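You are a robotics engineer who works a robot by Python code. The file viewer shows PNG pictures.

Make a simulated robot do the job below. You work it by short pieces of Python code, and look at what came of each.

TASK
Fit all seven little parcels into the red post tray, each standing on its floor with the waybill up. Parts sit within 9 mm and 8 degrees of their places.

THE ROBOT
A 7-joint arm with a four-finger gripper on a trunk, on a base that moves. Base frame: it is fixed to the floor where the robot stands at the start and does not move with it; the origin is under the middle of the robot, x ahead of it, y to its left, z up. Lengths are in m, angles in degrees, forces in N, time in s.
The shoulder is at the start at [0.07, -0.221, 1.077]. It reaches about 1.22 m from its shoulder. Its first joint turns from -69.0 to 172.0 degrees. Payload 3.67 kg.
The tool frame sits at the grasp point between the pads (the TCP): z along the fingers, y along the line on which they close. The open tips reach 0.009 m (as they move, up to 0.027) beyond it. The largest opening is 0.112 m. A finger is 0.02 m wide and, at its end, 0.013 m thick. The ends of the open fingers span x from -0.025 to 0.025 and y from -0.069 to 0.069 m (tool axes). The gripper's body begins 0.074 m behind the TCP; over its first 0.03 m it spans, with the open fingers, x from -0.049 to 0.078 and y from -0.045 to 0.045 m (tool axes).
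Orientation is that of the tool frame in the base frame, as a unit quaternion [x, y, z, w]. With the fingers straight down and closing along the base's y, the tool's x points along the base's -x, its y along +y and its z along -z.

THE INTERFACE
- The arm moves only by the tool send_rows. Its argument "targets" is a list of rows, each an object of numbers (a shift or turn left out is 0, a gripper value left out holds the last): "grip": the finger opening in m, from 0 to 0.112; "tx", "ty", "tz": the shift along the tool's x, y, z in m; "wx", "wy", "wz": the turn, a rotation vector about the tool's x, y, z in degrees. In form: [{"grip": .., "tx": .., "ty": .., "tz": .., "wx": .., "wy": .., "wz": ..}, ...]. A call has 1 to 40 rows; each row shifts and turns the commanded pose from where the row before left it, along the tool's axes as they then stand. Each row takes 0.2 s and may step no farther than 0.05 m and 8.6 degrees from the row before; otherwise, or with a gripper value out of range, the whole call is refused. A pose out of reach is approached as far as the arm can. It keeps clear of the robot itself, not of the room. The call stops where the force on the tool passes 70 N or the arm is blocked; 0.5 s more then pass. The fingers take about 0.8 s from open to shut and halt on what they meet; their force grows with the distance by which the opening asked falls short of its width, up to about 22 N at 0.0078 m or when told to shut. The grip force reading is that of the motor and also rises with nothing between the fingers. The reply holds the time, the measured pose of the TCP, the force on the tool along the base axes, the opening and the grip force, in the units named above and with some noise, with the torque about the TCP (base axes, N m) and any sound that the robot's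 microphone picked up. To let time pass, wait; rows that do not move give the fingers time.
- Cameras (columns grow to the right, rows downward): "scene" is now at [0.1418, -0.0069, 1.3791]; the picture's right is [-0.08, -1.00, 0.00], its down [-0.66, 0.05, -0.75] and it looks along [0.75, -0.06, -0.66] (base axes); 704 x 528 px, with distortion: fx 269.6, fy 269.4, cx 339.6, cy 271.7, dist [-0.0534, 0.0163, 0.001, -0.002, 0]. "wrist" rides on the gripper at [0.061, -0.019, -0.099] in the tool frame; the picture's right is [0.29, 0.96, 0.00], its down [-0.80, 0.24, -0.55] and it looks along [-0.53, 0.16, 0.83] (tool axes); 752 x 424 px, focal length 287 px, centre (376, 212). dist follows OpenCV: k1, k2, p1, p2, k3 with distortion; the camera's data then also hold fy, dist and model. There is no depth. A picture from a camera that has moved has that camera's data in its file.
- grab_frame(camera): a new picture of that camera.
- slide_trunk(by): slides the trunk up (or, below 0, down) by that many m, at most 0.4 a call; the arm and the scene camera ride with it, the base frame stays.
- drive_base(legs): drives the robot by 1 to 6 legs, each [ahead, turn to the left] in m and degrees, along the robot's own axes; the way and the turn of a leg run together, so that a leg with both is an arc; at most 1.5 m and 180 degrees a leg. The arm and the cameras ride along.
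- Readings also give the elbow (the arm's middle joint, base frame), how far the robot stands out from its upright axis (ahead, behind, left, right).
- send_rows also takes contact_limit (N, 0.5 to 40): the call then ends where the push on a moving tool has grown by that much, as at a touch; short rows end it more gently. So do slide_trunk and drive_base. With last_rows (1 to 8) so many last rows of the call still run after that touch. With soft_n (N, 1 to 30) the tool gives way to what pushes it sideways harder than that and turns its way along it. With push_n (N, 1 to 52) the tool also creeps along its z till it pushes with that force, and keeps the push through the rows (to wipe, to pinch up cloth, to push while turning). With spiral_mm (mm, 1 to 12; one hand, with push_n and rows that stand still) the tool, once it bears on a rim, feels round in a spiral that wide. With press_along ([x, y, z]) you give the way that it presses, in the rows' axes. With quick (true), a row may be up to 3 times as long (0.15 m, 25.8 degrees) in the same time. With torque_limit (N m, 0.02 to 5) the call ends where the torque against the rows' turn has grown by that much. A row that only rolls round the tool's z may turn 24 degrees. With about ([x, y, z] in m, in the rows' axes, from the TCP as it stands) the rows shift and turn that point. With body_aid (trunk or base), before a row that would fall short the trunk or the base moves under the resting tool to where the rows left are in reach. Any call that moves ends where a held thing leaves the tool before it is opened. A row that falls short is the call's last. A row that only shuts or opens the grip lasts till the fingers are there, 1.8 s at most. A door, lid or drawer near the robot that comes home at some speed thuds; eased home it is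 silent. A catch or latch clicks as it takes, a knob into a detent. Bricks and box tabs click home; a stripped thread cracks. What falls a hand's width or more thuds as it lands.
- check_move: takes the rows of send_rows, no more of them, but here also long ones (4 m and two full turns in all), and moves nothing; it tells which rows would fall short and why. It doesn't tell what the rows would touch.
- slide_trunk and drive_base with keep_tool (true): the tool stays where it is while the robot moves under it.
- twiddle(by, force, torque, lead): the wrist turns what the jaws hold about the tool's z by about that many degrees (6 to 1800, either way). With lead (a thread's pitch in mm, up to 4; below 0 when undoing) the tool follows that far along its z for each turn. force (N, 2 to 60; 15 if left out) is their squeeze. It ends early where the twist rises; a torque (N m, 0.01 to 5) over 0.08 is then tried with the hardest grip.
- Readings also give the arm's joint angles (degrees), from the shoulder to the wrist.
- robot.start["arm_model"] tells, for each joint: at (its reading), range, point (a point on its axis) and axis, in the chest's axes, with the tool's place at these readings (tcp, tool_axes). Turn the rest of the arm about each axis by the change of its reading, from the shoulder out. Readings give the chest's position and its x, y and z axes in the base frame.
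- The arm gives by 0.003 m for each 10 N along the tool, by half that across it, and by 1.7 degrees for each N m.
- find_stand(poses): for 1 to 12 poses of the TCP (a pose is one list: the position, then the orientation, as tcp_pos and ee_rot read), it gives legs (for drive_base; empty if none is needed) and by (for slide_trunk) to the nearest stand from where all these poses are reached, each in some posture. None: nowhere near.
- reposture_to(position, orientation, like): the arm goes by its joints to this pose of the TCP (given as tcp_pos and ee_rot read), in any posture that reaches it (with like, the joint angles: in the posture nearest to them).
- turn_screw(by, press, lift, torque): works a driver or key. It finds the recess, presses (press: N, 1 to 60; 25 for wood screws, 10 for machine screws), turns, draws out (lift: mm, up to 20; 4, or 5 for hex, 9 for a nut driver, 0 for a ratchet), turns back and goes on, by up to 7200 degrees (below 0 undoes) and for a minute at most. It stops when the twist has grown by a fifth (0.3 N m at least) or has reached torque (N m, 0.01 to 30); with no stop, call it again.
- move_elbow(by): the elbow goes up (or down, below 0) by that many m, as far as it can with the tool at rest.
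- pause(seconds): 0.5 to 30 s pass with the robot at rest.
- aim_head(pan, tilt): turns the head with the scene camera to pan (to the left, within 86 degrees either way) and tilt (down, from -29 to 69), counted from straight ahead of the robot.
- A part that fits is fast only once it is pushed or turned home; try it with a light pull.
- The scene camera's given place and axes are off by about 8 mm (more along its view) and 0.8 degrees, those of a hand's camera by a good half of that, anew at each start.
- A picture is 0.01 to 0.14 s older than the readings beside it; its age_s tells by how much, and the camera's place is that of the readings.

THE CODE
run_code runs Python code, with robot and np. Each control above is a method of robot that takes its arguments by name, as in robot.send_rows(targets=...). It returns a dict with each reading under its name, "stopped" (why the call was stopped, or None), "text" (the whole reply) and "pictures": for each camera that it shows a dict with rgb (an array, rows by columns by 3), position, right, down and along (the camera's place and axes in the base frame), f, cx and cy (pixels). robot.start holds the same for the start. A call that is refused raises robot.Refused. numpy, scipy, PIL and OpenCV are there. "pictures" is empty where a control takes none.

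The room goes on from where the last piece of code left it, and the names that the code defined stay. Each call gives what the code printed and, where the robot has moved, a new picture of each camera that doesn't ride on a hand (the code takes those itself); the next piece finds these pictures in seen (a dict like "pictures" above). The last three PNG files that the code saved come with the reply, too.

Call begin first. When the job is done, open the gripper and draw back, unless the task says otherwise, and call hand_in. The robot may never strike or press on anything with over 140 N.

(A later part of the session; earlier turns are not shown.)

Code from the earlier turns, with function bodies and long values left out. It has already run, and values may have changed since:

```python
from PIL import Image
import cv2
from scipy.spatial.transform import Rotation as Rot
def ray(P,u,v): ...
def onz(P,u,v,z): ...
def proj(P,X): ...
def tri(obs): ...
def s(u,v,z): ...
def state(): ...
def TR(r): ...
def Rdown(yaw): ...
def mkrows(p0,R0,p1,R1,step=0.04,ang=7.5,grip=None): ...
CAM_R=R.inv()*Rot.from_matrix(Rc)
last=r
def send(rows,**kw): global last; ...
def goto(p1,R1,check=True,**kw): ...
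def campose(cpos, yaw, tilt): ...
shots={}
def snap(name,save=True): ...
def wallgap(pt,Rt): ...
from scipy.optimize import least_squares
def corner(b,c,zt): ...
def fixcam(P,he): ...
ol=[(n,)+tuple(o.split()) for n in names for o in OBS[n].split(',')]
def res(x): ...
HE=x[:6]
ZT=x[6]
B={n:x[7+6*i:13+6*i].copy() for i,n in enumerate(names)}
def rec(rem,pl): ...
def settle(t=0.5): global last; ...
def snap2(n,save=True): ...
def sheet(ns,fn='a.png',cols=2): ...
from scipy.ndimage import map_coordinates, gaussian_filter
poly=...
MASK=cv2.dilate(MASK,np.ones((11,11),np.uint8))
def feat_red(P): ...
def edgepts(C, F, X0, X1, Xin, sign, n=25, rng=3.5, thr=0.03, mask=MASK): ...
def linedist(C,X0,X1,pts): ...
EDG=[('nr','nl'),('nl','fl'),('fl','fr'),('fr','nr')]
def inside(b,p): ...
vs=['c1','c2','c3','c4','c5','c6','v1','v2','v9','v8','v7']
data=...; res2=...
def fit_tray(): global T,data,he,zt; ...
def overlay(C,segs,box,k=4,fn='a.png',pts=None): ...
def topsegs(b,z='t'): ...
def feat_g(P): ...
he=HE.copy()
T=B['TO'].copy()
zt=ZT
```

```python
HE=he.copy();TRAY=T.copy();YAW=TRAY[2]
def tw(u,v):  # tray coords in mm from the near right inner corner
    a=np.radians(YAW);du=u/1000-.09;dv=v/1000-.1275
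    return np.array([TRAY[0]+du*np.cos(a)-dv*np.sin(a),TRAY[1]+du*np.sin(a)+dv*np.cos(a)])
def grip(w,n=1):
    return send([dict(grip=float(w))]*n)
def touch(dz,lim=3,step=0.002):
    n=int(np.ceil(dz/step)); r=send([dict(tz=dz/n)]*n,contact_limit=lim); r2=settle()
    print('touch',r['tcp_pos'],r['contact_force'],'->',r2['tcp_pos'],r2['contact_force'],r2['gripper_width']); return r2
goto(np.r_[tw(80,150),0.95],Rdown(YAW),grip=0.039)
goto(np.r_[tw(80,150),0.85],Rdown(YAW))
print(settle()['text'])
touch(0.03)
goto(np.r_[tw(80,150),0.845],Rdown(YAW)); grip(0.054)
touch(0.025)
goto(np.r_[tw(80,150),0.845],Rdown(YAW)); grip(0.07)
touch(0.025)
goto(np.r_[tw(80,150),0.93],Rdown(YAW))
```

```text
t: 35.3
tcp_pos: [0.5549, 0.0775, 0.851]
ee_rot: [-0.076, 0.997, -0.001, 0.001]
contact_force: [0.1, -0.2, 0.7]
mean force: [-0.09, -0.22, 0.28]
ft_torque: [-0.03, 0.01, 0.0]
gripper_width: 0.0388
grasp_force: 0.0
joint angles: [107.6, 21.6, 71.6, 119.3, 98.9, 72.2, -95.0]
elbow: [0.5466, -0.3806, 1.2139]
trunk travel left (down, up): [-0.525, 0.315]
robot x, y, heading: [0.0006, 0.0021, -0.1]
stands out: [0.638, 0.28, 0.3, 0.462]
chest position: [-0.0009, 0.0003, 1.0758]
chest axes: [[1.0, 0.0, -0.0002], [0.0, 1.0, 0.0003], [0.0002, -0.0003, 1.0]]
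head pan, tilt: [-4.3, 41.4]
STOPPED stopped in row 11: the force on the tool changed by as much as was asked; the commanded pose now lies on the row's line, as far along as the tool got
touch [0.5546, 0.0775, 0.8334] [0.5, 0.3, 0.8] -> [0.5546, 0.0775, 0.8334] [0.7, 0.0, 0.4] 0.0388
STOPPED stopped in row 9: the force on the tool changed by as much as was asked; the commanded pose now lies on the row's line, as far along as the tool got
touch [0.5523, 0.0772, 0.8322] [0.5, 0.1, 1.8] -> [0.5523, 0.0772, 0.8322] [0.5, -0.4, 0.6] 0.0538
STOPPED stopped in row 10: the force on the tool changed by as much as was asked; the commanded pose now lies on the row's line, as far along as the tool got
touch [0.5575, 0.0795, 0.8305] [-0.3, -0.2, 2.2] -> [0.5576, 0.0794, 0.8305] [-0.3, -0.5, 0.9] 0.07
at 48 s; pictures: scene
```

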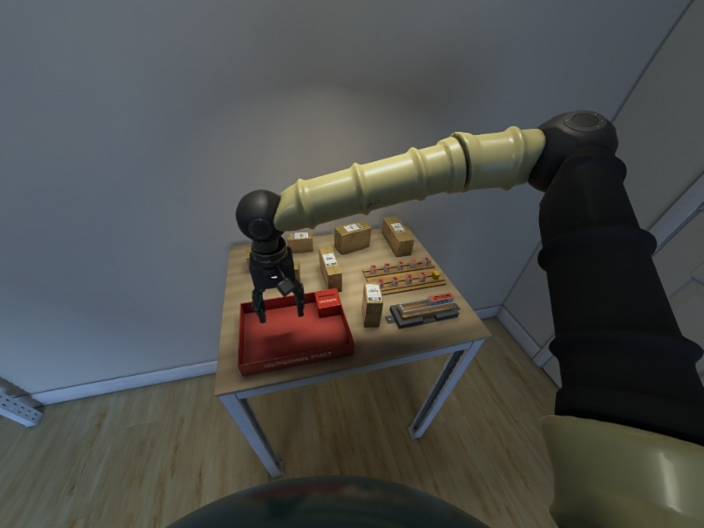

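```python
tgt=np.r_[tw(80,150),0.93];Rt=Rdown(YAW)
def err(pt,Rt):
    p,R=TR(last); return (1000*(p-pt)).round(1),np.degrees((R*Rt.inv()).as_rotvec()).round(2)
print(err(tgt,Rt))
for i in range(3): settle(); print('rest',err(tgt,Rt),last['chest position'])
for i in range(4):
    goto(tgt,Rt); a=err(tgt,Rt); settle(); print('corr',a,err(tgt,Rt))
for d in [dict(tz=0.02),dict(tz=0.02),dict(tz=-0.02),dict(tz=-0.02),dict(tx=0.002),dict(tx=0.002),dict(tx=-0.002),dict(tx=-0.002),dict(ty=0.002),dict(ty=-0.002)]:
    send([d]); a=err(tgt,Rt); settle(); print(d,a[0],err(tgt,Rt))
```

```text
(array([-1.5, -0.1, -1.5]), array([0.  , 0.  , 0.03]))
rest (array([-1.7, -0.1, -1.8]), array([-0.12,  0.11,  0.03])) [-0.0008, 0.0003, 1.0758]
rest (array([-1.8,  0. , -1.7]), array([-0.12,  0.11,  0.03])) [-0.0009, 0.0003, 1.0758]
rest (array([-1.7, -0.1, -1.8]), array([-0.12,  0.11,  0.03])) [-0.0009, 0.0003, 1.0758]
corr (array([0.3, 0.5, 1.2]), array([-0.12,  0.11,  0.03])) (array([-0.4, -0.9,  1.3]), array([-0.12,  0.11,  0.03]))
corr (array([-0.3,  1.5, -0.1]), array([ 0.39, -0.55, -0.08])) (array([-0.5,  1.6, -0.6]), array([ 0.27, -0.55, -0.08]))
corr (array([-0.3,  0.5,  0.5]), array([-0.12,  0.11, -0.19])) (array([-0.2,  0.3,  0.6]), array([-0.12,  0.11, -0.19]))
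corr (array([ 0.9, -0.7, -0.5]), array([-0.12,  0.11, -0.19])) (array([ 0.9, -0.8, -0.3]), array([-0.12,  0.11, -0.19]))
{'tz': 0.02} [  1.3  -2.1 -21.5] (array([  1.4,  -2.1, -21.5]), array([-0.12,  0.11, -0.19]))
{'tz': 0.02} [  2.   -0.1 -39.4] (array([  2.1,  -0.1, -39.5]), array([-0.12,  0.11, -0.19]))
{'tz': -0.02} [  1.7  -1.8 -19.9] (array([  1.5,  -1.7, -19.9]), array([-0.12,  0.11, -0.19]))
{'tz': -0.02} [ 0.7 -2.   0.5] (array([ 0.5, -1.9,  0.5]), array([-0.12,  0.11, -0.19]))
{'tx': 0.002} [-0.5 -0.7  0.8] (array([-0.4, -0.6,  0.8]), array([-0.12,  0.11, -0.19]))
{'tx': 0.002} [-1.8 -2.7  0.3] (array([-1.8, -2.8,  0.3]), array([-0.12,  0.11, -0.19]))
{'tx': -0.002} [-0.4 -2.1 -0.5] (array([-0.4, -2.2, -0.5]), array([-0.12,  0.11, -0.19]))
{'tx': -0.002} [ 0.9 -1.2 -1.8] (array([ 0.9, -1.3, -1.8]), array([-0.12,  0.11, -0.19]))
{'ty': 0.002} [ 0.5  0.7 -0.4] (array([ 0.4,  0.5, -0.3]), array([-0.12,  0.11, -0.19]))
{'ty': -0.002} [ 2.  -1.4 -0.9] (array([ 1.9, -1.4, -1. ]), array([-0.12,  0.11, -0.19]))
at 64 s; pictures: scene
```

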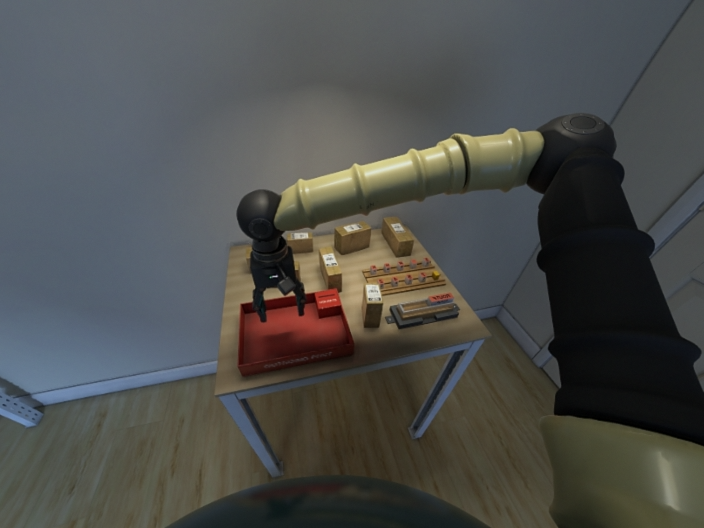

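```python
ZT=0.805;zt=ZT
pn=list('ENGAWVS')
olp=[o for o in ol if o[0] in pn]
Cs={k:fixcam(shots[k],HE) for k in shots}
for n in pn+['D']:
    oo=[o for o in ol if o[0]==n]
    so=least_squares(lambda b:np.concatenate([proj(Cs[v],corner(b,c,ZT))[0]-np.array([float(a),float(bb)])/2 for _,v,c,a,bb in oo]),B[n],loss='soft_l1',x_scale='jac')
    B[n]=so.x;print(n,so.x.round(4),'h',round(so.x[5]-ZT,4))
for v,uv in [('v4',(1155,452)),('v5',(1395,445)),('v6',(570,458)),('v4',(700,453))]:
    X=onz(Cs[v],uv[0]/2,uv[1]/2,ZT);print('table far edge',X.round(3),inside(TRAY,X).round(3))
for v,uv in [('v4',(1300,252)),('v4',(1300,266)),('v7',(1400,362)),('v3',(1200,366))]:
    X=onz(Cs[v],uv[0]/2,uv[1]/2,0);print('skirting',X.round(3),inside(TRAY,X).round(3))
for n in pn: print(n,inside(TRAY,B[n]).round(3))
CMD=[np.array(tgt)+np.array([0.0005,-0.001,-0.0003]),Rt]
def send(rows,gain=0.25,**kw):
    global last
    for i in range(0,len(rows),40):
        rr=rows[i:i+40]
        last=robot.send_rows(targets=rr,**kw)
        p,R=CMD
        for w in rr:
            p=p+R.apply([w.get('tx',0),w.get('ty',0),w.get('tz',0)]);R=R*Rot.from_rotvec(np.radians([w.get('wx',0),w.get('wy',0),w.get('wz',0)]))
        pm,Rm=TR(last)
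        if last['stopped']:
            print('STOPPED',last['stopped']);CMD[:]=[pm,Rm];break
        moved=any(k!='grip' for w in rr for k in w)
        g=gain if moved else 0
        if np.linalg.norm(pm-p)>0.006: print('big dev',pm-p,last['text']);g=1
        CMD[:]=[p+g*(pm-p),Rot.from_rotvec(g*(Rm*R.inv()).as_rotvec())*R]
    return last
def goto(p1,R1,**kw):
    sk={k:kw.pop(k) for k in list(kw) if k in('step','ang','grip')}
    return send(mkrows(CMD[0],CMD[1],np.array(p1,float),R1,**sk),**kw)
def fine(p1,R1,tol=0.0011,atol=0.4,n=5):
    for i in range(n):
        p,R=TR(last)
        if np.linalg.norm((p-p1)[:2])<tol and abs((p-p1)[2])<2*tol and np.degrees((R*R1.inv()).magnitude())<atol: break
        goto(p1,R1)
    return err(p1,R1)
def tip(w): return np.interp(w,[0,.039,.054,.07,.112],[.027,.0254,.0242,.0225,.009])
```

```text
E [ 0.7587  0.1057 -2.1932  0.0395  0.1139  0.8733] h 0.0683
N [0.8454 0.1657 9.6065 0.0541 0.0996 0.8649] h 0.0599
G [0.9284 0.0517 4.2739 0.0385 0.084  0.8595] h 0.0545
A [ 0.9316 -0.1315 22.2345  0.0531  0.1143  0.8832] h 0.0782
W [ 0.946  -0.2954  7.5954  0.1581  0.0543  0.8701] h 0.0651
V [ 0.7703 -0.043  10.3122  0.1298  0.0397  0.8753] h 0.0703
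S [ 0.6074 -0.1433 -2.6877  0.0693  0.0393  0.896 ] h 0.091
D [ 0.6413 -0.0295  8.6049  0.0598  0.0585  0.8453] h 0.0403
table far edge [0.964 0.306 0.805] [0.429 0.185]
table far edge [0.965 0.303 0.805] [0.43  0.183]
table far edge [ 1.069 -0.374  0.805] [ 0.43  -0.503]
table far edge [1.01  0.013 0.805] [ 0.43  -0.112]
skirting [0.843 1.082 0.   ] [0.426 0.971]
skirting [0.867 1.096 0.   ] [0.453 0.981]
skirting [0.817 1.269 0.   ] [0.429 1.16 ]
skirting [0.851 1.041 0.   ] [0.428 0.929]
E [0.196 0.018]
N [0.291 0.065]
G [ 0.356 -0.061]
A [ 0.331 -0.242]
W [ 0.321 -0.406]
V [ 0.185 -0.13 ]
S [ 0.009 -0.205]
at 64 s; pictures: none, as the robot has not moved
```

```python
def boxsegs(b,zb=None):
    zb=ZT if zb is None else zb
    return [(corner(b,c0+z,zb),corner(b,c1+z,zb)) for c0,c1 in EDG for z in 'tb']+[(corner(b,c+'t',zb),corner(b,c+'b',zb)) for c,_ in EDG]
def look(name,boxes=(),box=(0,0,752,424),k=2,full=False):
    P=fixcam(snap2(name,False),HE)
    segs=[s_ for b in boxes for s_ in (boxsegs(b) if full else topsegs(b))]
    overlay(P,segs,box,k,name+'.png'); return P
def psi(n): return B[n][2]-(90 if B[n][4]>B[n][3] else 0)
def wid(n): return min(B[n][3:5])
n='G';Rg=Rdown(psi(n))
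goto(np.r_[tw(80,150),1.0],Rdown(YAW),grip=0.075)
print(robot.check_move(targets=mkrows(*CMD,np.r_[B[n][:2],0.97],Rg))['text'])
goto(np.r_[B[n][:2]-[0.03,0],0.97],Rg)
goto(np.r_[B[n][:2],0.925],Rg,step=0.02,contact_limit=8)
print(err(np.r_[B[n][:2],0.925],Rg),last['joint angles'],last['contact_force'])
look('g1',[B['G'],B['N']]);
```

```text
every row is in reach
(array([-0.3,  0.3, -0.9]), array([ 0.08, -0.08,  0.18])) [107.1, 8.2, 64.5, 59.8, 116.5, 79.7, -49.2] [-0.1, -0.4, 1.5]
at 71 s; pictures: scene, g1.png
```

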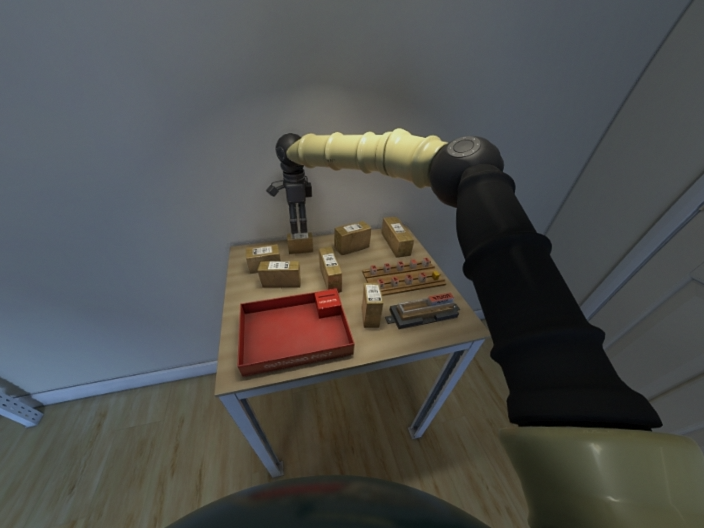

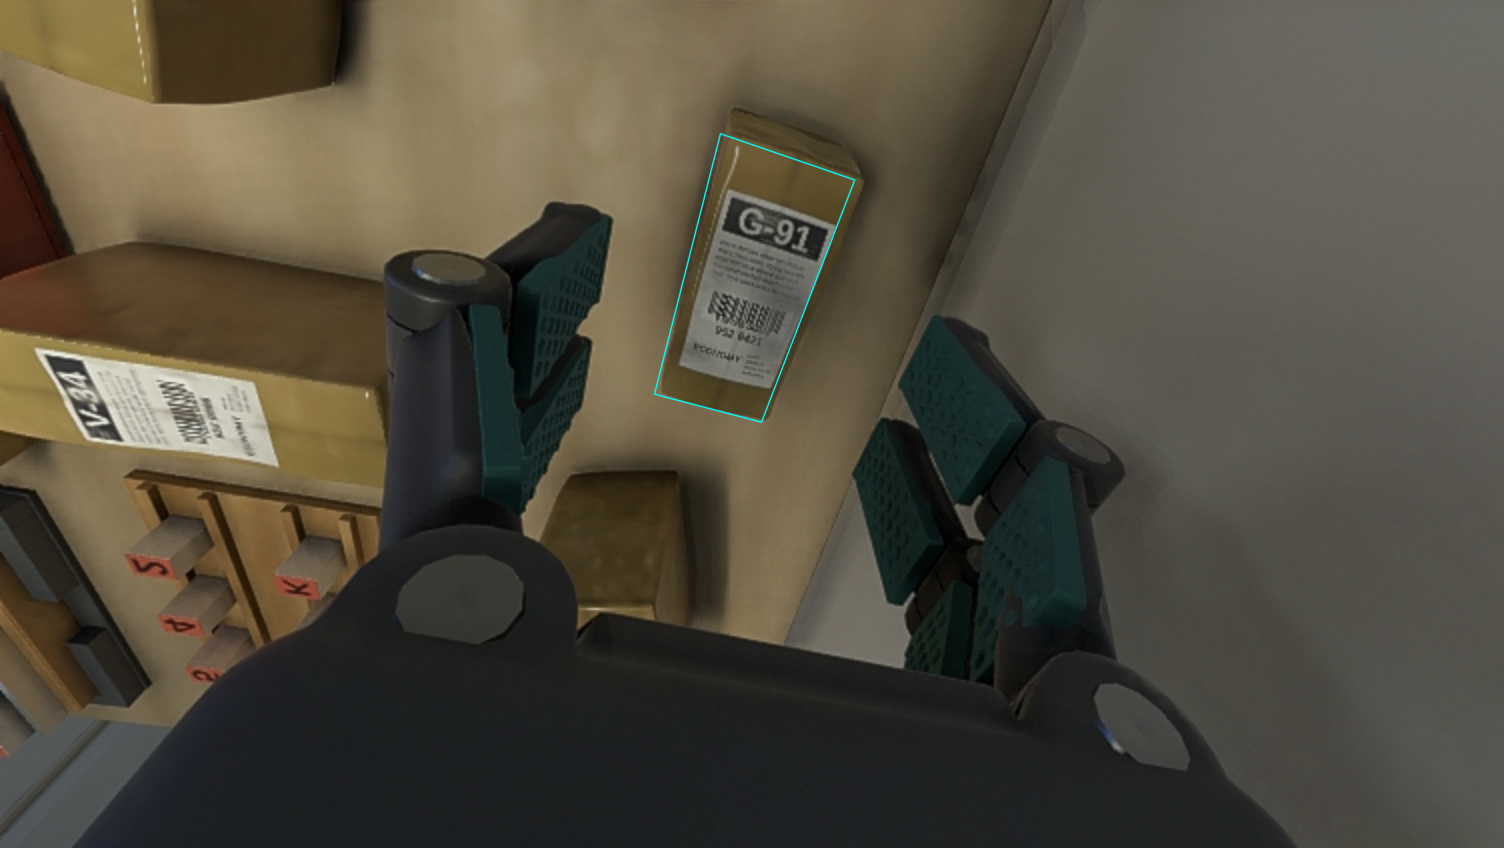

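```python
P=fixcam(shots['g1'],HE);p,R=P['tcp'];w=last['gripper_width'];print(w)
def padsegs(p,R,w):
    s_=[]
    for sy in(-1,1):
        for x0,x1 in((-.025,-.005),(.005,.025)):
            q=[p+R.apply([x,sy*w/2,z]) for x,z in((x0,tip(w)-.035),(x0,tip(w)),(x1,tip(w)),(x1,tip(w)-.035))]
            s_+=list(zip(q,q[1:]))
    return s_
overlay(P,boxsegs(B['G'])+padsegs(p,R,w),(240,40,540,310),5,'a.png');
```

```text
0.0747
at 71 s; pictures: a.png
```

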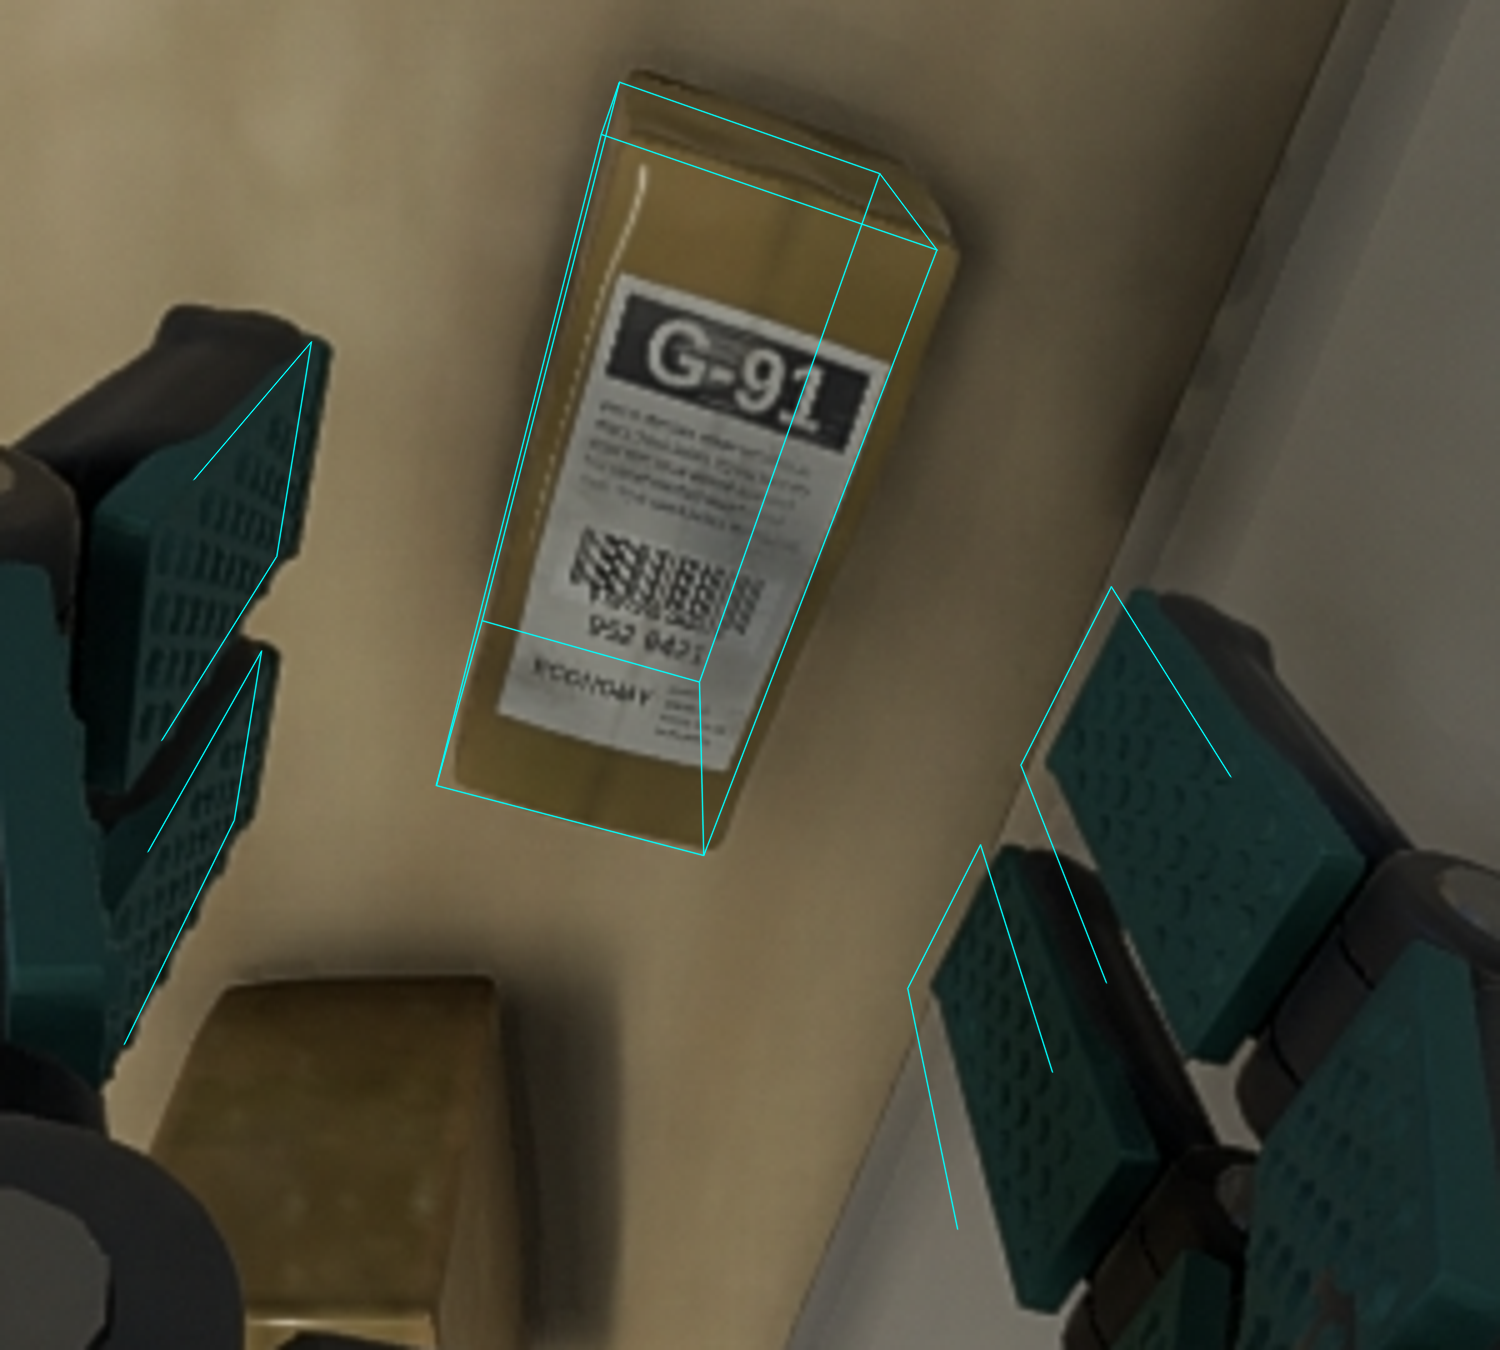

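```python
FO=[('g1',0,-1,x_,240+u/5,40+v/5) for x_,(u,v) in zip((.025,.005,-.005,-.025),[(333,345),(298,557),(281,652),(255,820)])]+[('g1',0,1,x_,240+u/5,40+v/5) for x_,(u,v) in zip((.025,.005,-.005,-.025),[(1135,590),(1047,765),(1002,847),(932,990)])]
FO+=[('c5',1,-1,x_,u/2,v/2) for x_,(u,v) in zip((.025,.005,-.005,-.025),[(501,205),(496,302),(493,343),(490,418)])]+[('c5',1,1,x_,u/2,v/2) for x_,(u,v) in zip((.025,.005,-.005,-.025),[(1027,362),(981,432),(960,465),(924,520)])]
def resf(he,q):
    out=[]
    for v,i,sy,x_,u,vv in FO:
        p,R=shots[v]['tcp'];out.append(proj(fixcam(shots[v],he),p+R.apply([x_,sy*q[2*i]/2,q[2*i+1]]))[0]-[u,vv])
    return np.concatenate(out)
def res3(x):
    return np.concatenate([res2(x[:13])*0.3,resf(x[:6],x[13:])*0.7,(x[13:]-[.0747,.0215,.1122,.009])/0.001])
so=least_squares(res3,np.r_[HE,TRAY,ZT,.0747,.0215,.1122,.009],loss='soft_l1',f_scale=.5,x_scale='jac');x=so.x
print(x[:3].round(4),np.degrees(x[3:6]).round(2),x[6:13].round(4),x[13:].round(4));print(resf(x[:6],x[13:]).round(1), np.sqrt(np.mean(res2(x[:13])**2)))
HE=x[:6].copy();TRAY=x[6:12].copy();YAW=TRAY[2]
Cs={k:fixcam(shots[k],HE) for k in shots}
for n in pn+['D']:
    oo=[o for o in ol if o[0]==n]
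    so=least_squares(lambda b:np.concatenate([proj(Cs[v],corner(b,c,ZT))[0]-np.array([float(a),float(bb)])/2 for _,v,c,a,bb in oo]),B[n],loss='soft_l1',x_scale='jac')
    B[n]=so.x;print(n,so.x.round(4),'h',round(so.x[5]-ZT,4))
overlay(Cs['g1'],boxsegs(B['G'])+padsegs(*shots['g1']['tcp'],.0747),(240,40,540,310),4,'a.png');
```

```text
[-0.0001  0.0011 -0.0049] [ 0.08  0.19 -0.32] [0.5677 0.0578 8.7634 0.1855 0.2602 0.8472 0.8056] [0.0744 0.0209 0.1135 0.0095]
[-2.4 -0.9 -2.6 -0.2 -2.4 -0.1 -2.9  0.3 -2.9 -0.7 -3.6  0.1 -2.8 -0.3
 -3.6 -0.1  1.6  0.8  1.   0.   1.2  0.3  0.3 -0.4  0.3  0.2  0.6  0.6
  1.  -0.2  0.8  0.6] 0.387386781585156
E [ 0.7588  0.1056 -2.1686  0.0395  0.1139  0.8731] h 0.0681
N [0.8453 0.1655 9.6287 0.0541 0.0994 0.865 ] h 0.06
G [0.9283 0.0518 4.2676 0.0384 0.0839 0.8599] h 0.0549
A [ 0.9318 -0.1312 22.2289  0.0533  0.114   0.8823] h 0.0773
W [ 0.9464 -0.2952  7.646   0.1581  0.0542  0.8688] h 0.0638
V [ 0.7704 -0.043  10.3194  0.1297  0.0397  0.8748] h 0.0698
S [ 0.6077 -0.1436 -2.6357  0.0694  0.0393  0.8949] h 0.0899
D [ 0.6414 -0.0295  8.6628  0.0598  0.0585  0.845 ] h 0.04
at 71 s; pictures: a.png
```

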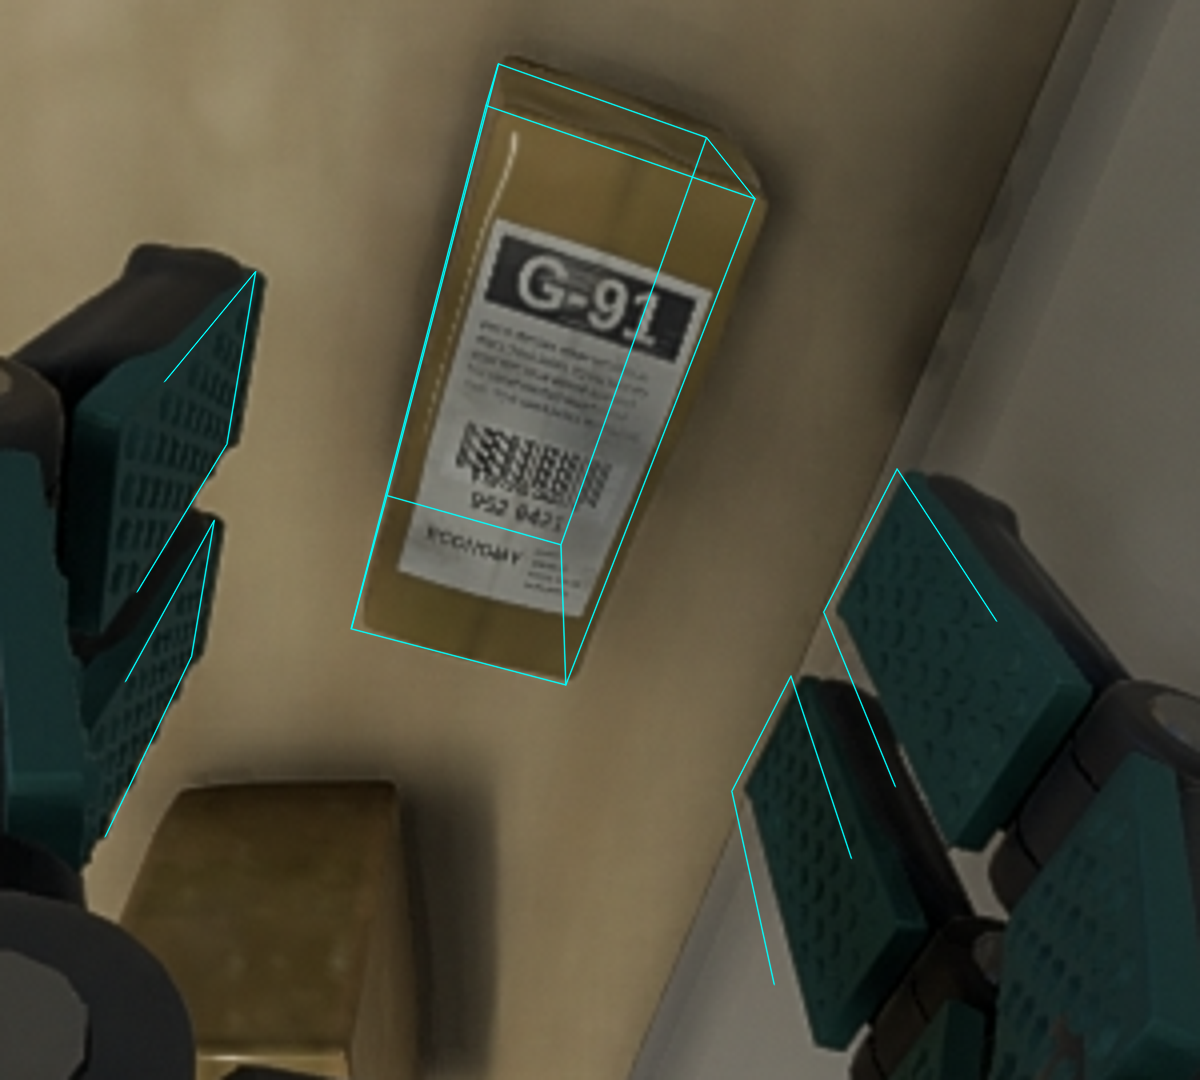

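```python
for k,P in shots.items():
    p,R=P['tcp'];Rc=Rot.from_matrix(np.stack([P['right'],P['down'],P['along']],1))
    print(k,(1000*R.inv().apply(P['position']-p)).round(1),np.degrees((CAM_R.inv()*R.inv()*Rc).as_rotvec()).round(2))
```

```text
v1 [ 61.  -17.5 -99.4] [-0.17 -0.02 -0.12]
v2 [ 61.  -19.7 -98.4] [ 0.1  -0.07 -0.3 ]
v3 [ 60.3 -20.3 -98.4] [ 0.06 -0.04 -0.07]
v4 [  60.   -18.6 -100.5] [ 0.21 -0.07 -0.17]
v5 [  61.6  -16.7 -100.9] [ 0.01 -0.01 -0.17]
v6 [ 60.8 -20.9 -99.5] [ 0.01  0.06 -0.14]
v7 [  61.6  -18.5 -101. ] [ 0.   -0.18  0.07]
v8 [ 60.7 -18.5 -99.5] [0.13 0.01 0.04]
v9 [ 59.6 -17.9 -98.1] [ 0.17  0.05 -0.05]
c1 [  60.4  -18.4 -100. ] [-0.07 -0.04 -0.01]
c2 [ 61.4 -17.5 -99.3] [ 0.03 -0.02 -0.13]
c3 [ 61.8 -17.6 -99.9] [-0.05 -0.14 -0.18]
c4 [  62.1  -18.9 -100.7] [ 0.07 -0.06 -0.09]
c5 [ 62.  -18.8 -99.8] [ 0.03  0.01 -0.03]
c6 [  61.1  -19.  -100.4] [-0.08 -0.1   0.05]
g1 [ 61.2 -17.  -99.2] [ 0.02  0.15 -0.18]
at 71 s; pictures: none, as the robot has not moved
```

```python
CAM_p=np.mean([P['tcp'][1].inv().apply(P['position']-P['tcp'][0]) for P in shots.values()],0)
CAM_R=Rot.concatenate([P['tcp'][1].inv()*Rot.from_matrix(np.stack([P['right'],P['down'],P['along']],1)) for P in shots.values()]).mean()
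def camtcp(P):
    R=Rot.from_matrix(np.stack([P['right'],P['down'],P['along']],1))*CAM_R.inv(); return P['position']-R.apply(CAM_p),R
tgt=np.r_[B['G'][:2],0.925]
for d in [dict(tz=-0.01),dict(tz=0.01)]*3:
    send([d],gain=0);P=snap2('t',False);pc,Rc=camtcp(P)
    print(d,(1000*(CMD[0]-tgt)).round(1),'read',err(tgt,Rg),'cam',(1000*(pc-tgt)).round(1),np.degrees((Rc*Rg.inv()).as_rotvec()).round(2))
del shots['t']
```

```text
{'tz': -0.01} [ 0.  -0.   9.8] read (array([-0.4,  0.4, 10.7]), array([ 0.08, -0.08,  0.18])) cam [ 0.  -0.2 10.2] [ 0.11 -0.21  0.31]
{'tz': 0.01} [ 0.  -0.  -0.2] read (array([ 0.9,  0. , -0.3]), array([ 0.08, -0.08,  0.18])) cam [-0.1  0.3 -0.3] [ 0.08 -0.12  0.3 ]
{'tz': -0.01} [ 0.  -0.   9.8] read (array([ 0.2,  0.7, 10.6]), array([ 0.08, -0.08,  0.18])) cam [0.2 0.9 9.1] [ 0.08 -0.23  0.27]
{'tz': 0.01} [ 0.  -0.  -0.2] read (array([1.2, 1. , 1.1]), array([ 0.08, -0.08,  0.18])) cam [2.7 0.6 1.7] [ 0.09 -0.14  0.17]
{'tz': -0.01} [ 0.  -0.   9.8] read (array([ 1.8,  0. , 10.4]), array([ 0.08, -0.08,  0.18])) cam [ 1.6 -0.6 11. ] [ 0.09 -0.17  0.27]
{'tz': 0.01} [ 0.  -0.  -0.2] read (array([ 0.9, -0.2, -0.3]), array([ 0.08, -0.08,  0.18])) cam [ 0.4  0.3 -0.2] [ 0.11 -0.18  0.28]
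at 78 s; pictures: scene
```

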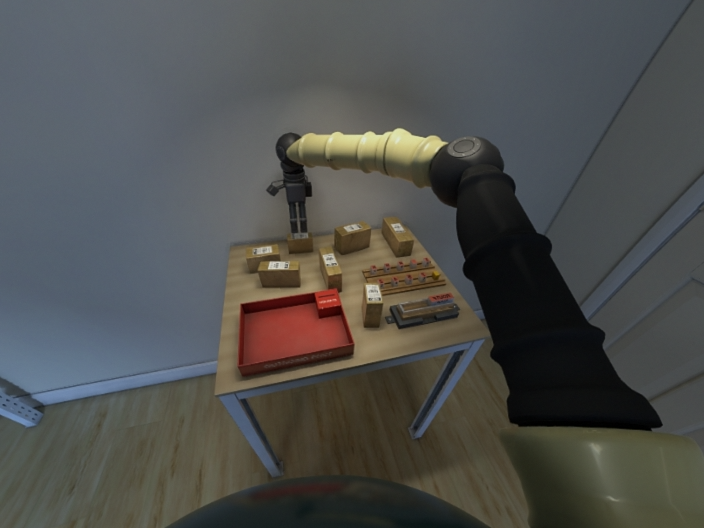

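```python
def resf(he,q):
    out=[]
    for v,i,sy,x_,u,vv in FO:
        p,R=camtcp(shots[v]);out.append(proj(fixcam(shots[v],he),p+R.apply([x_,sy*q[2*i]/2,q[2*i+1]]))[0]-[u,vv])
    return np.concatenate(out)
so=least_squares(res3,np.r_[HE,TRAY,ZT,.0747,.0215,.1122,.009],loss='soft_l1',f_scale=.5,x_scale='jac');x=so.x
print(x[:3].round(4),np.degrees(x[3:6]).round(2),x[6:13].round(4),x[13:].round(4));print(resf(x[:6],x[13:]).round(1), np.sqrt(np.mean(res2(x[:13])**2)))
HE=x[:6].copy();TRAY=x[6:12].copy();YAW=8.7;TRAY[2]=YAW
GR={}
def pick(n,depth,off=0.0,pre=0.016):
    b=B[n];Rg=Rdown(psi(n));w=wid(n)
    xy=b[:2]+Rg.apply([off,0,0])[:2]
    z=b[5]-depth+tip(w)
    goto(np.r_[xy,z+depth+0.012],Rg,grip=w+pre,step=0.02)
    goto(np.r_[xy,z],Rg,step=0.006,contact_limit=6)
    if last['stopped']: return False
    print('at',fine(np.r_[xy,z],Rg),last['contact_force'])
    grip(w+0.004);grip(w-0.012);settle()
    print('grip',last['gripper_width'],last['grasp_force'],last['mean force'],err(np.r_[xy,z],Rg))
    GR[n]=dict(z=(z+last['tcp_pos'][2])/2,off=off);return True
def lift(dz=0.03):
    goto(CMD[0]+[0,0,dz],CMD[1],step=0.01);settle()
    print('lifted',last['gripper_width'],last['grasp_force'],last['mean force'],last['ft_torque'])
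if pick('G',0.013): lift()
P=fixcam(snap2('g2',False),HE);overlay(P,[],(0,0,752,424),2,'a.png');
```

```text
[ 0.0008  0.0005 -0.0048] [-0.02  0.04 -0.31] [0.5678 0.0578 8.6947 0.1857 0.2602 0.8468 0.805 ] [0.0752 0.0214 0.1124 0.0089]
[ 0.2 -0.1  0.   0.2  0.3  0.2 -0.1  0.3  0.3 -0.4 -0.4  0.2  0.4 -0.2
 -0.4 -0.2  0.3 -0.  -0.1 -0.3  0.1  0.2 -0.6 -0.3 -0.4 -0.4 -0.3  0.4
  0.  -0.2 -0.2  0.8] 0.3702691606057757
at (array([0.3, 0.2, 0.3]), array([ 0.08, -0.08,  0.19])) [-0.7, -0.2, -0.3]
grip 0.0424 20.6 [-0.63, -0.05, 0.45] (array([0.6, 0. , 0.3]), array([0.16, 0.01, 0.19]))
lifted 0.0424 20.9 [-0.24, -0.14, -0.78] [-0.04, -0.02, -0.01]
at 84 s; pictures: scene, a.png
```

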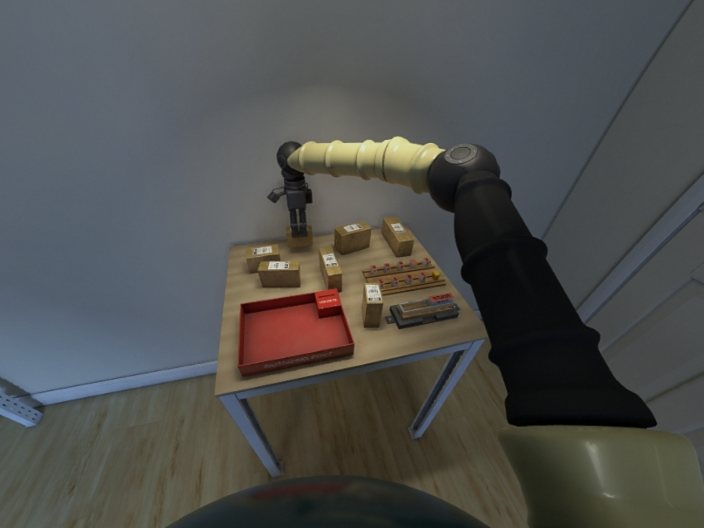

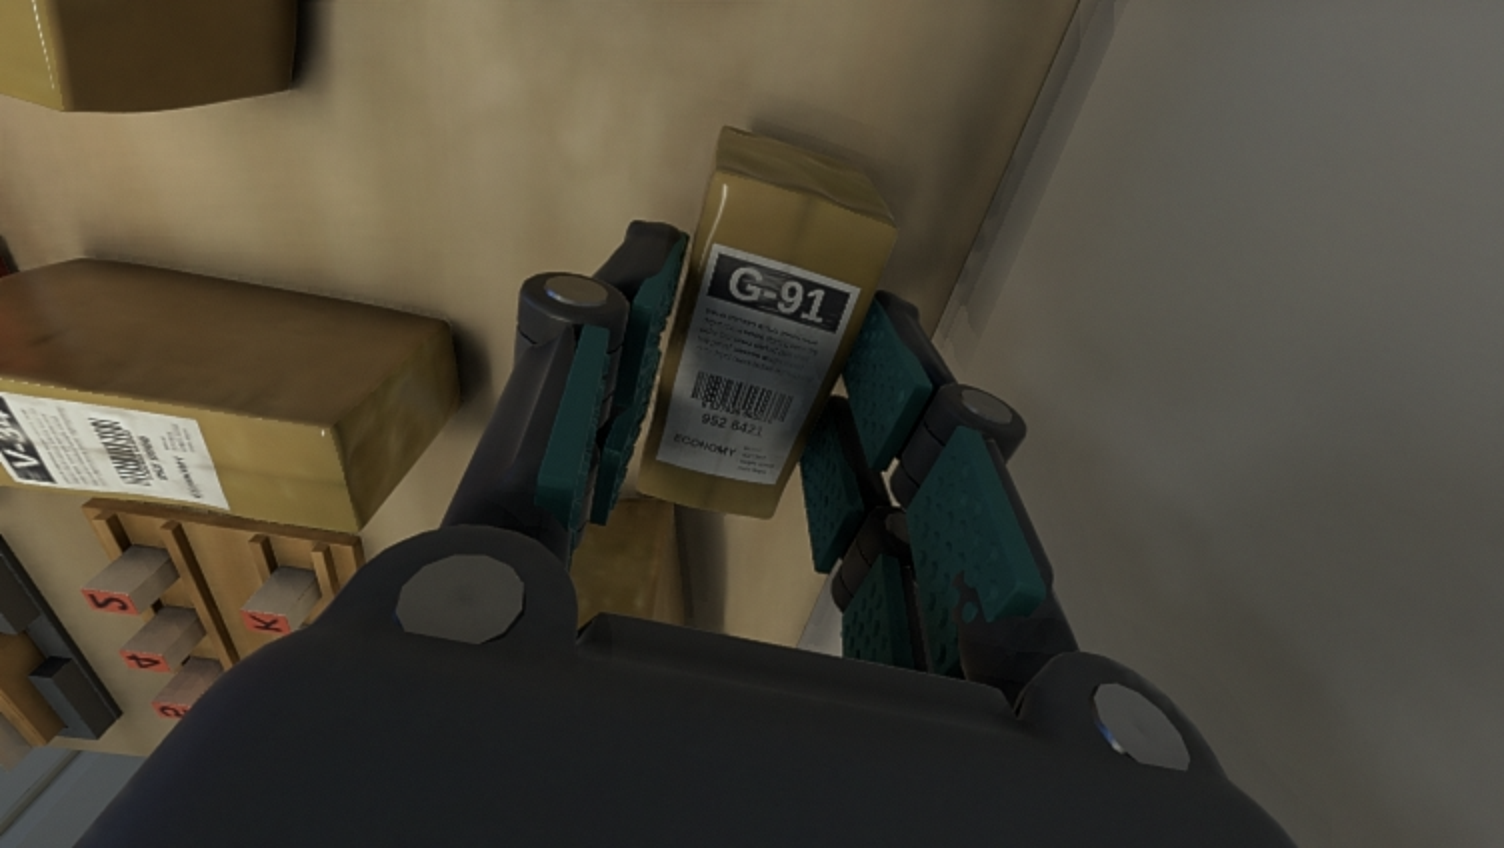

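```python
def heldsegs(n,p,R,dx=0,dy=0):
    b=B[n];L=max(b[3:5]);w=wid(n);ztop=GR[n]['z']-b[5];zb=GR[n]['z']-ZT
    c=lambda sx,sy,z:p+R.apply([sx*L/2-GR[n]['off']+dx,sy*w/2+dy,z])
    q=[(1,1),(1,-1),(-1,-1),(-1,1)]
    return [(c(*q[i],z),c(*q[i-1],z)) for i in range(4) for z in(ztop,zb)]+[(c(*a,ztop),c(*a,zb)) for a in q]
P=fixcam(shots['g2'],HE);p,R=camtcp(shots['g2'])
overlay(P,heldsegs('G',p,R)+padsegs(p,R,.0424),(280,50,480,290),6,'a.png');
P2=dict(P,rgb=np.clip(255*(P['rgb']/255.)**0.6*1.15,0,255).astype(np.uint8))
overlay(P2,[],(280,50,480,290),6,'b.png');
```

```text
at 84 s; pictures: a.png, b.png
```

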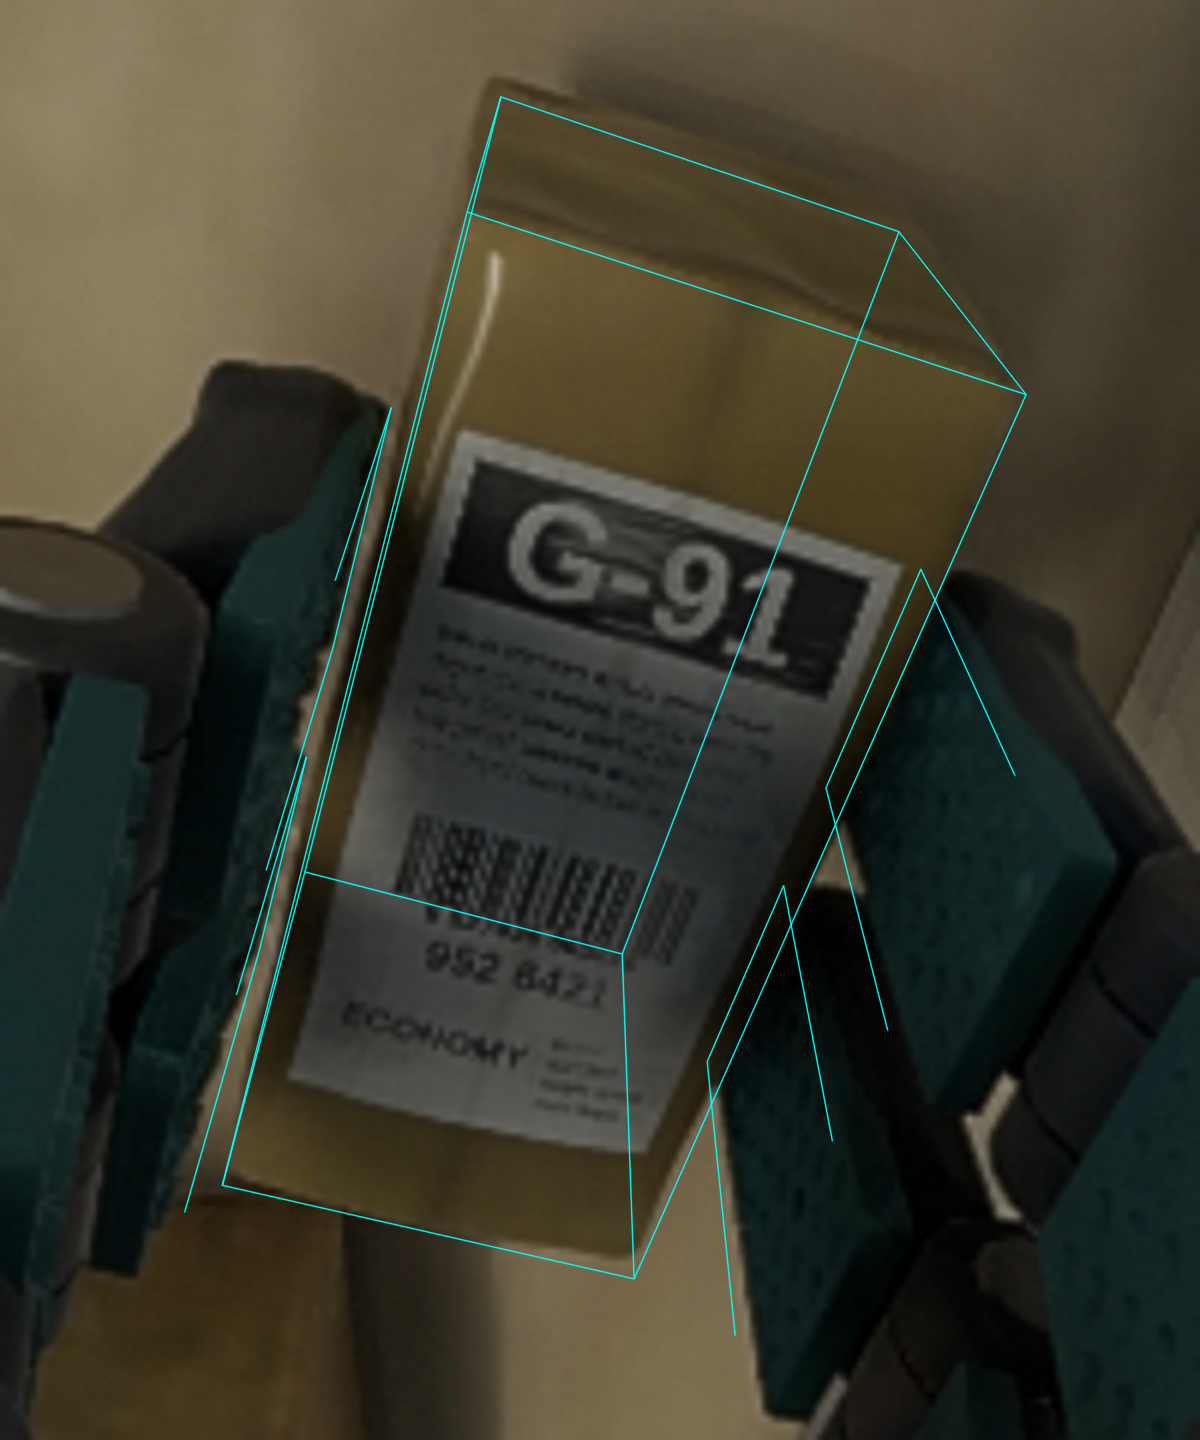

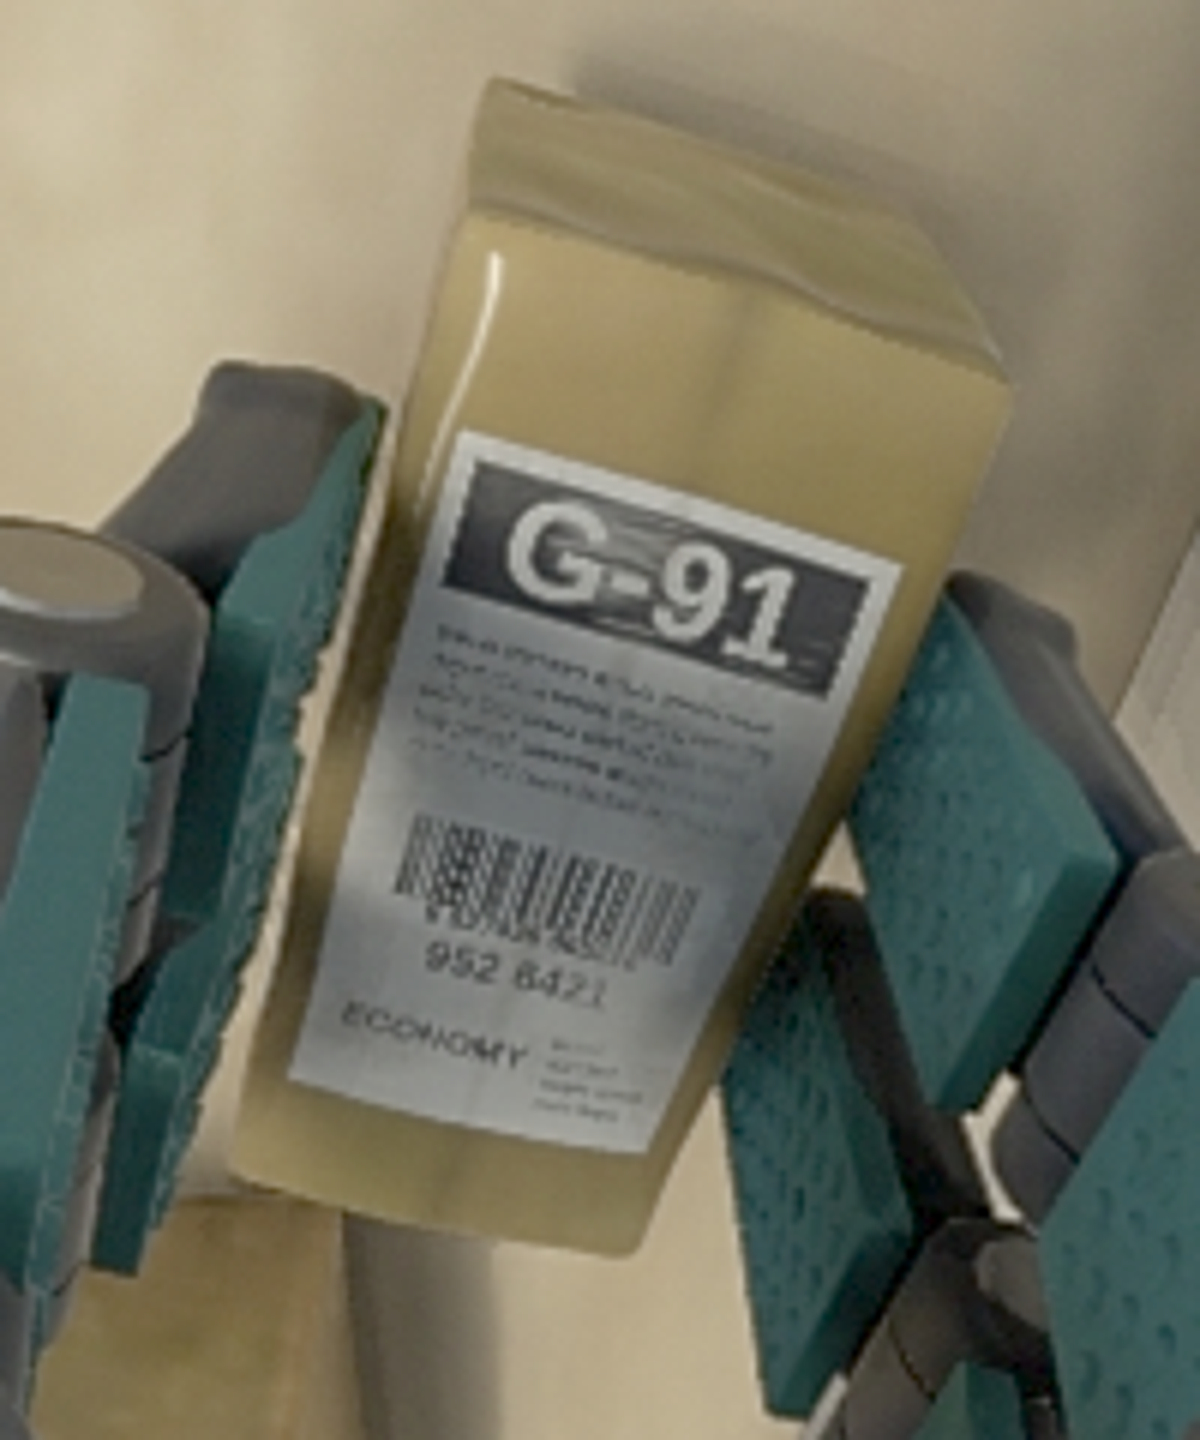

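```python
CELL=dict(E=(0,0,120,45),W=(0,45,60,165),V=(0,210,135,45),A=(60,45,60,120),S=(60,165,75,45),N=(120,60,60,105),G=(135,165,45,90))
def cen(n): u,v,a,b=CELL[n]; return np.array([u+a/2,v+b/2])
def ppsi(n): return YAW-(90 if CELL[n][3]>CELL[n][2] else 0)
def ppose(n,du=0,dv=0,h=0):   # h: parcel bottom over the tray floor, m
    Rp=Rdown(ppsi(n)); return np.r_[tw(*(cen(n)+[du,dv]))+Rp.apply([GR[n]['off'],0,0])[:2],GR[n]['z']+0.003+h],Rp
def uv(p): return (inside(TRAY,p)*1000+[90,127.5])
def where(n):
    p,R=TR(last); d=uv(p-R.apply([GR[n]['off'],0,0]))-cen(n)
    return 'du,dv',d.round(1),'h',round(1000*(p[2]-GR[n]['z']-0.003),1),'F',last.get('mean force',last['contact_force']),'w',last['gripper_width']
def carry(n,du=0,dv=0,h=0.06):
    goto(np.r_[CMD[0][:2],GR[n]['z']+0.12],CMD[1],step=0.02)
    p,Rp=ppose(n,du,dv,0.117)
    goto(p,Rp,step=0.025,ang=5)
    goto(*ppose(n,du,dv,h),step=0.015);settle();print(where(n))
def lookheld(n,name,box=(150,0,600,330),k=3):
    P=fixcam(snap2(name,False),HE);p,R=camtcp(shots[name])
    ti=TRAY.copy();ti[3:5]=.180,.255
    overlay(P,heldsegs(n,p,R)+topsegs(ti),box,k,name+'.png');return P
carry('G',-6,-6,0.048)
lookheld('G','g3');
```

```text
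('du,dv', array([-5.1, -6.4]), 'h', np.float64(47.0), 'F', [-0.05, -0.24, -0.61], 'w', 0.0424)
at 91 s; pictures: scene, g3.png
```

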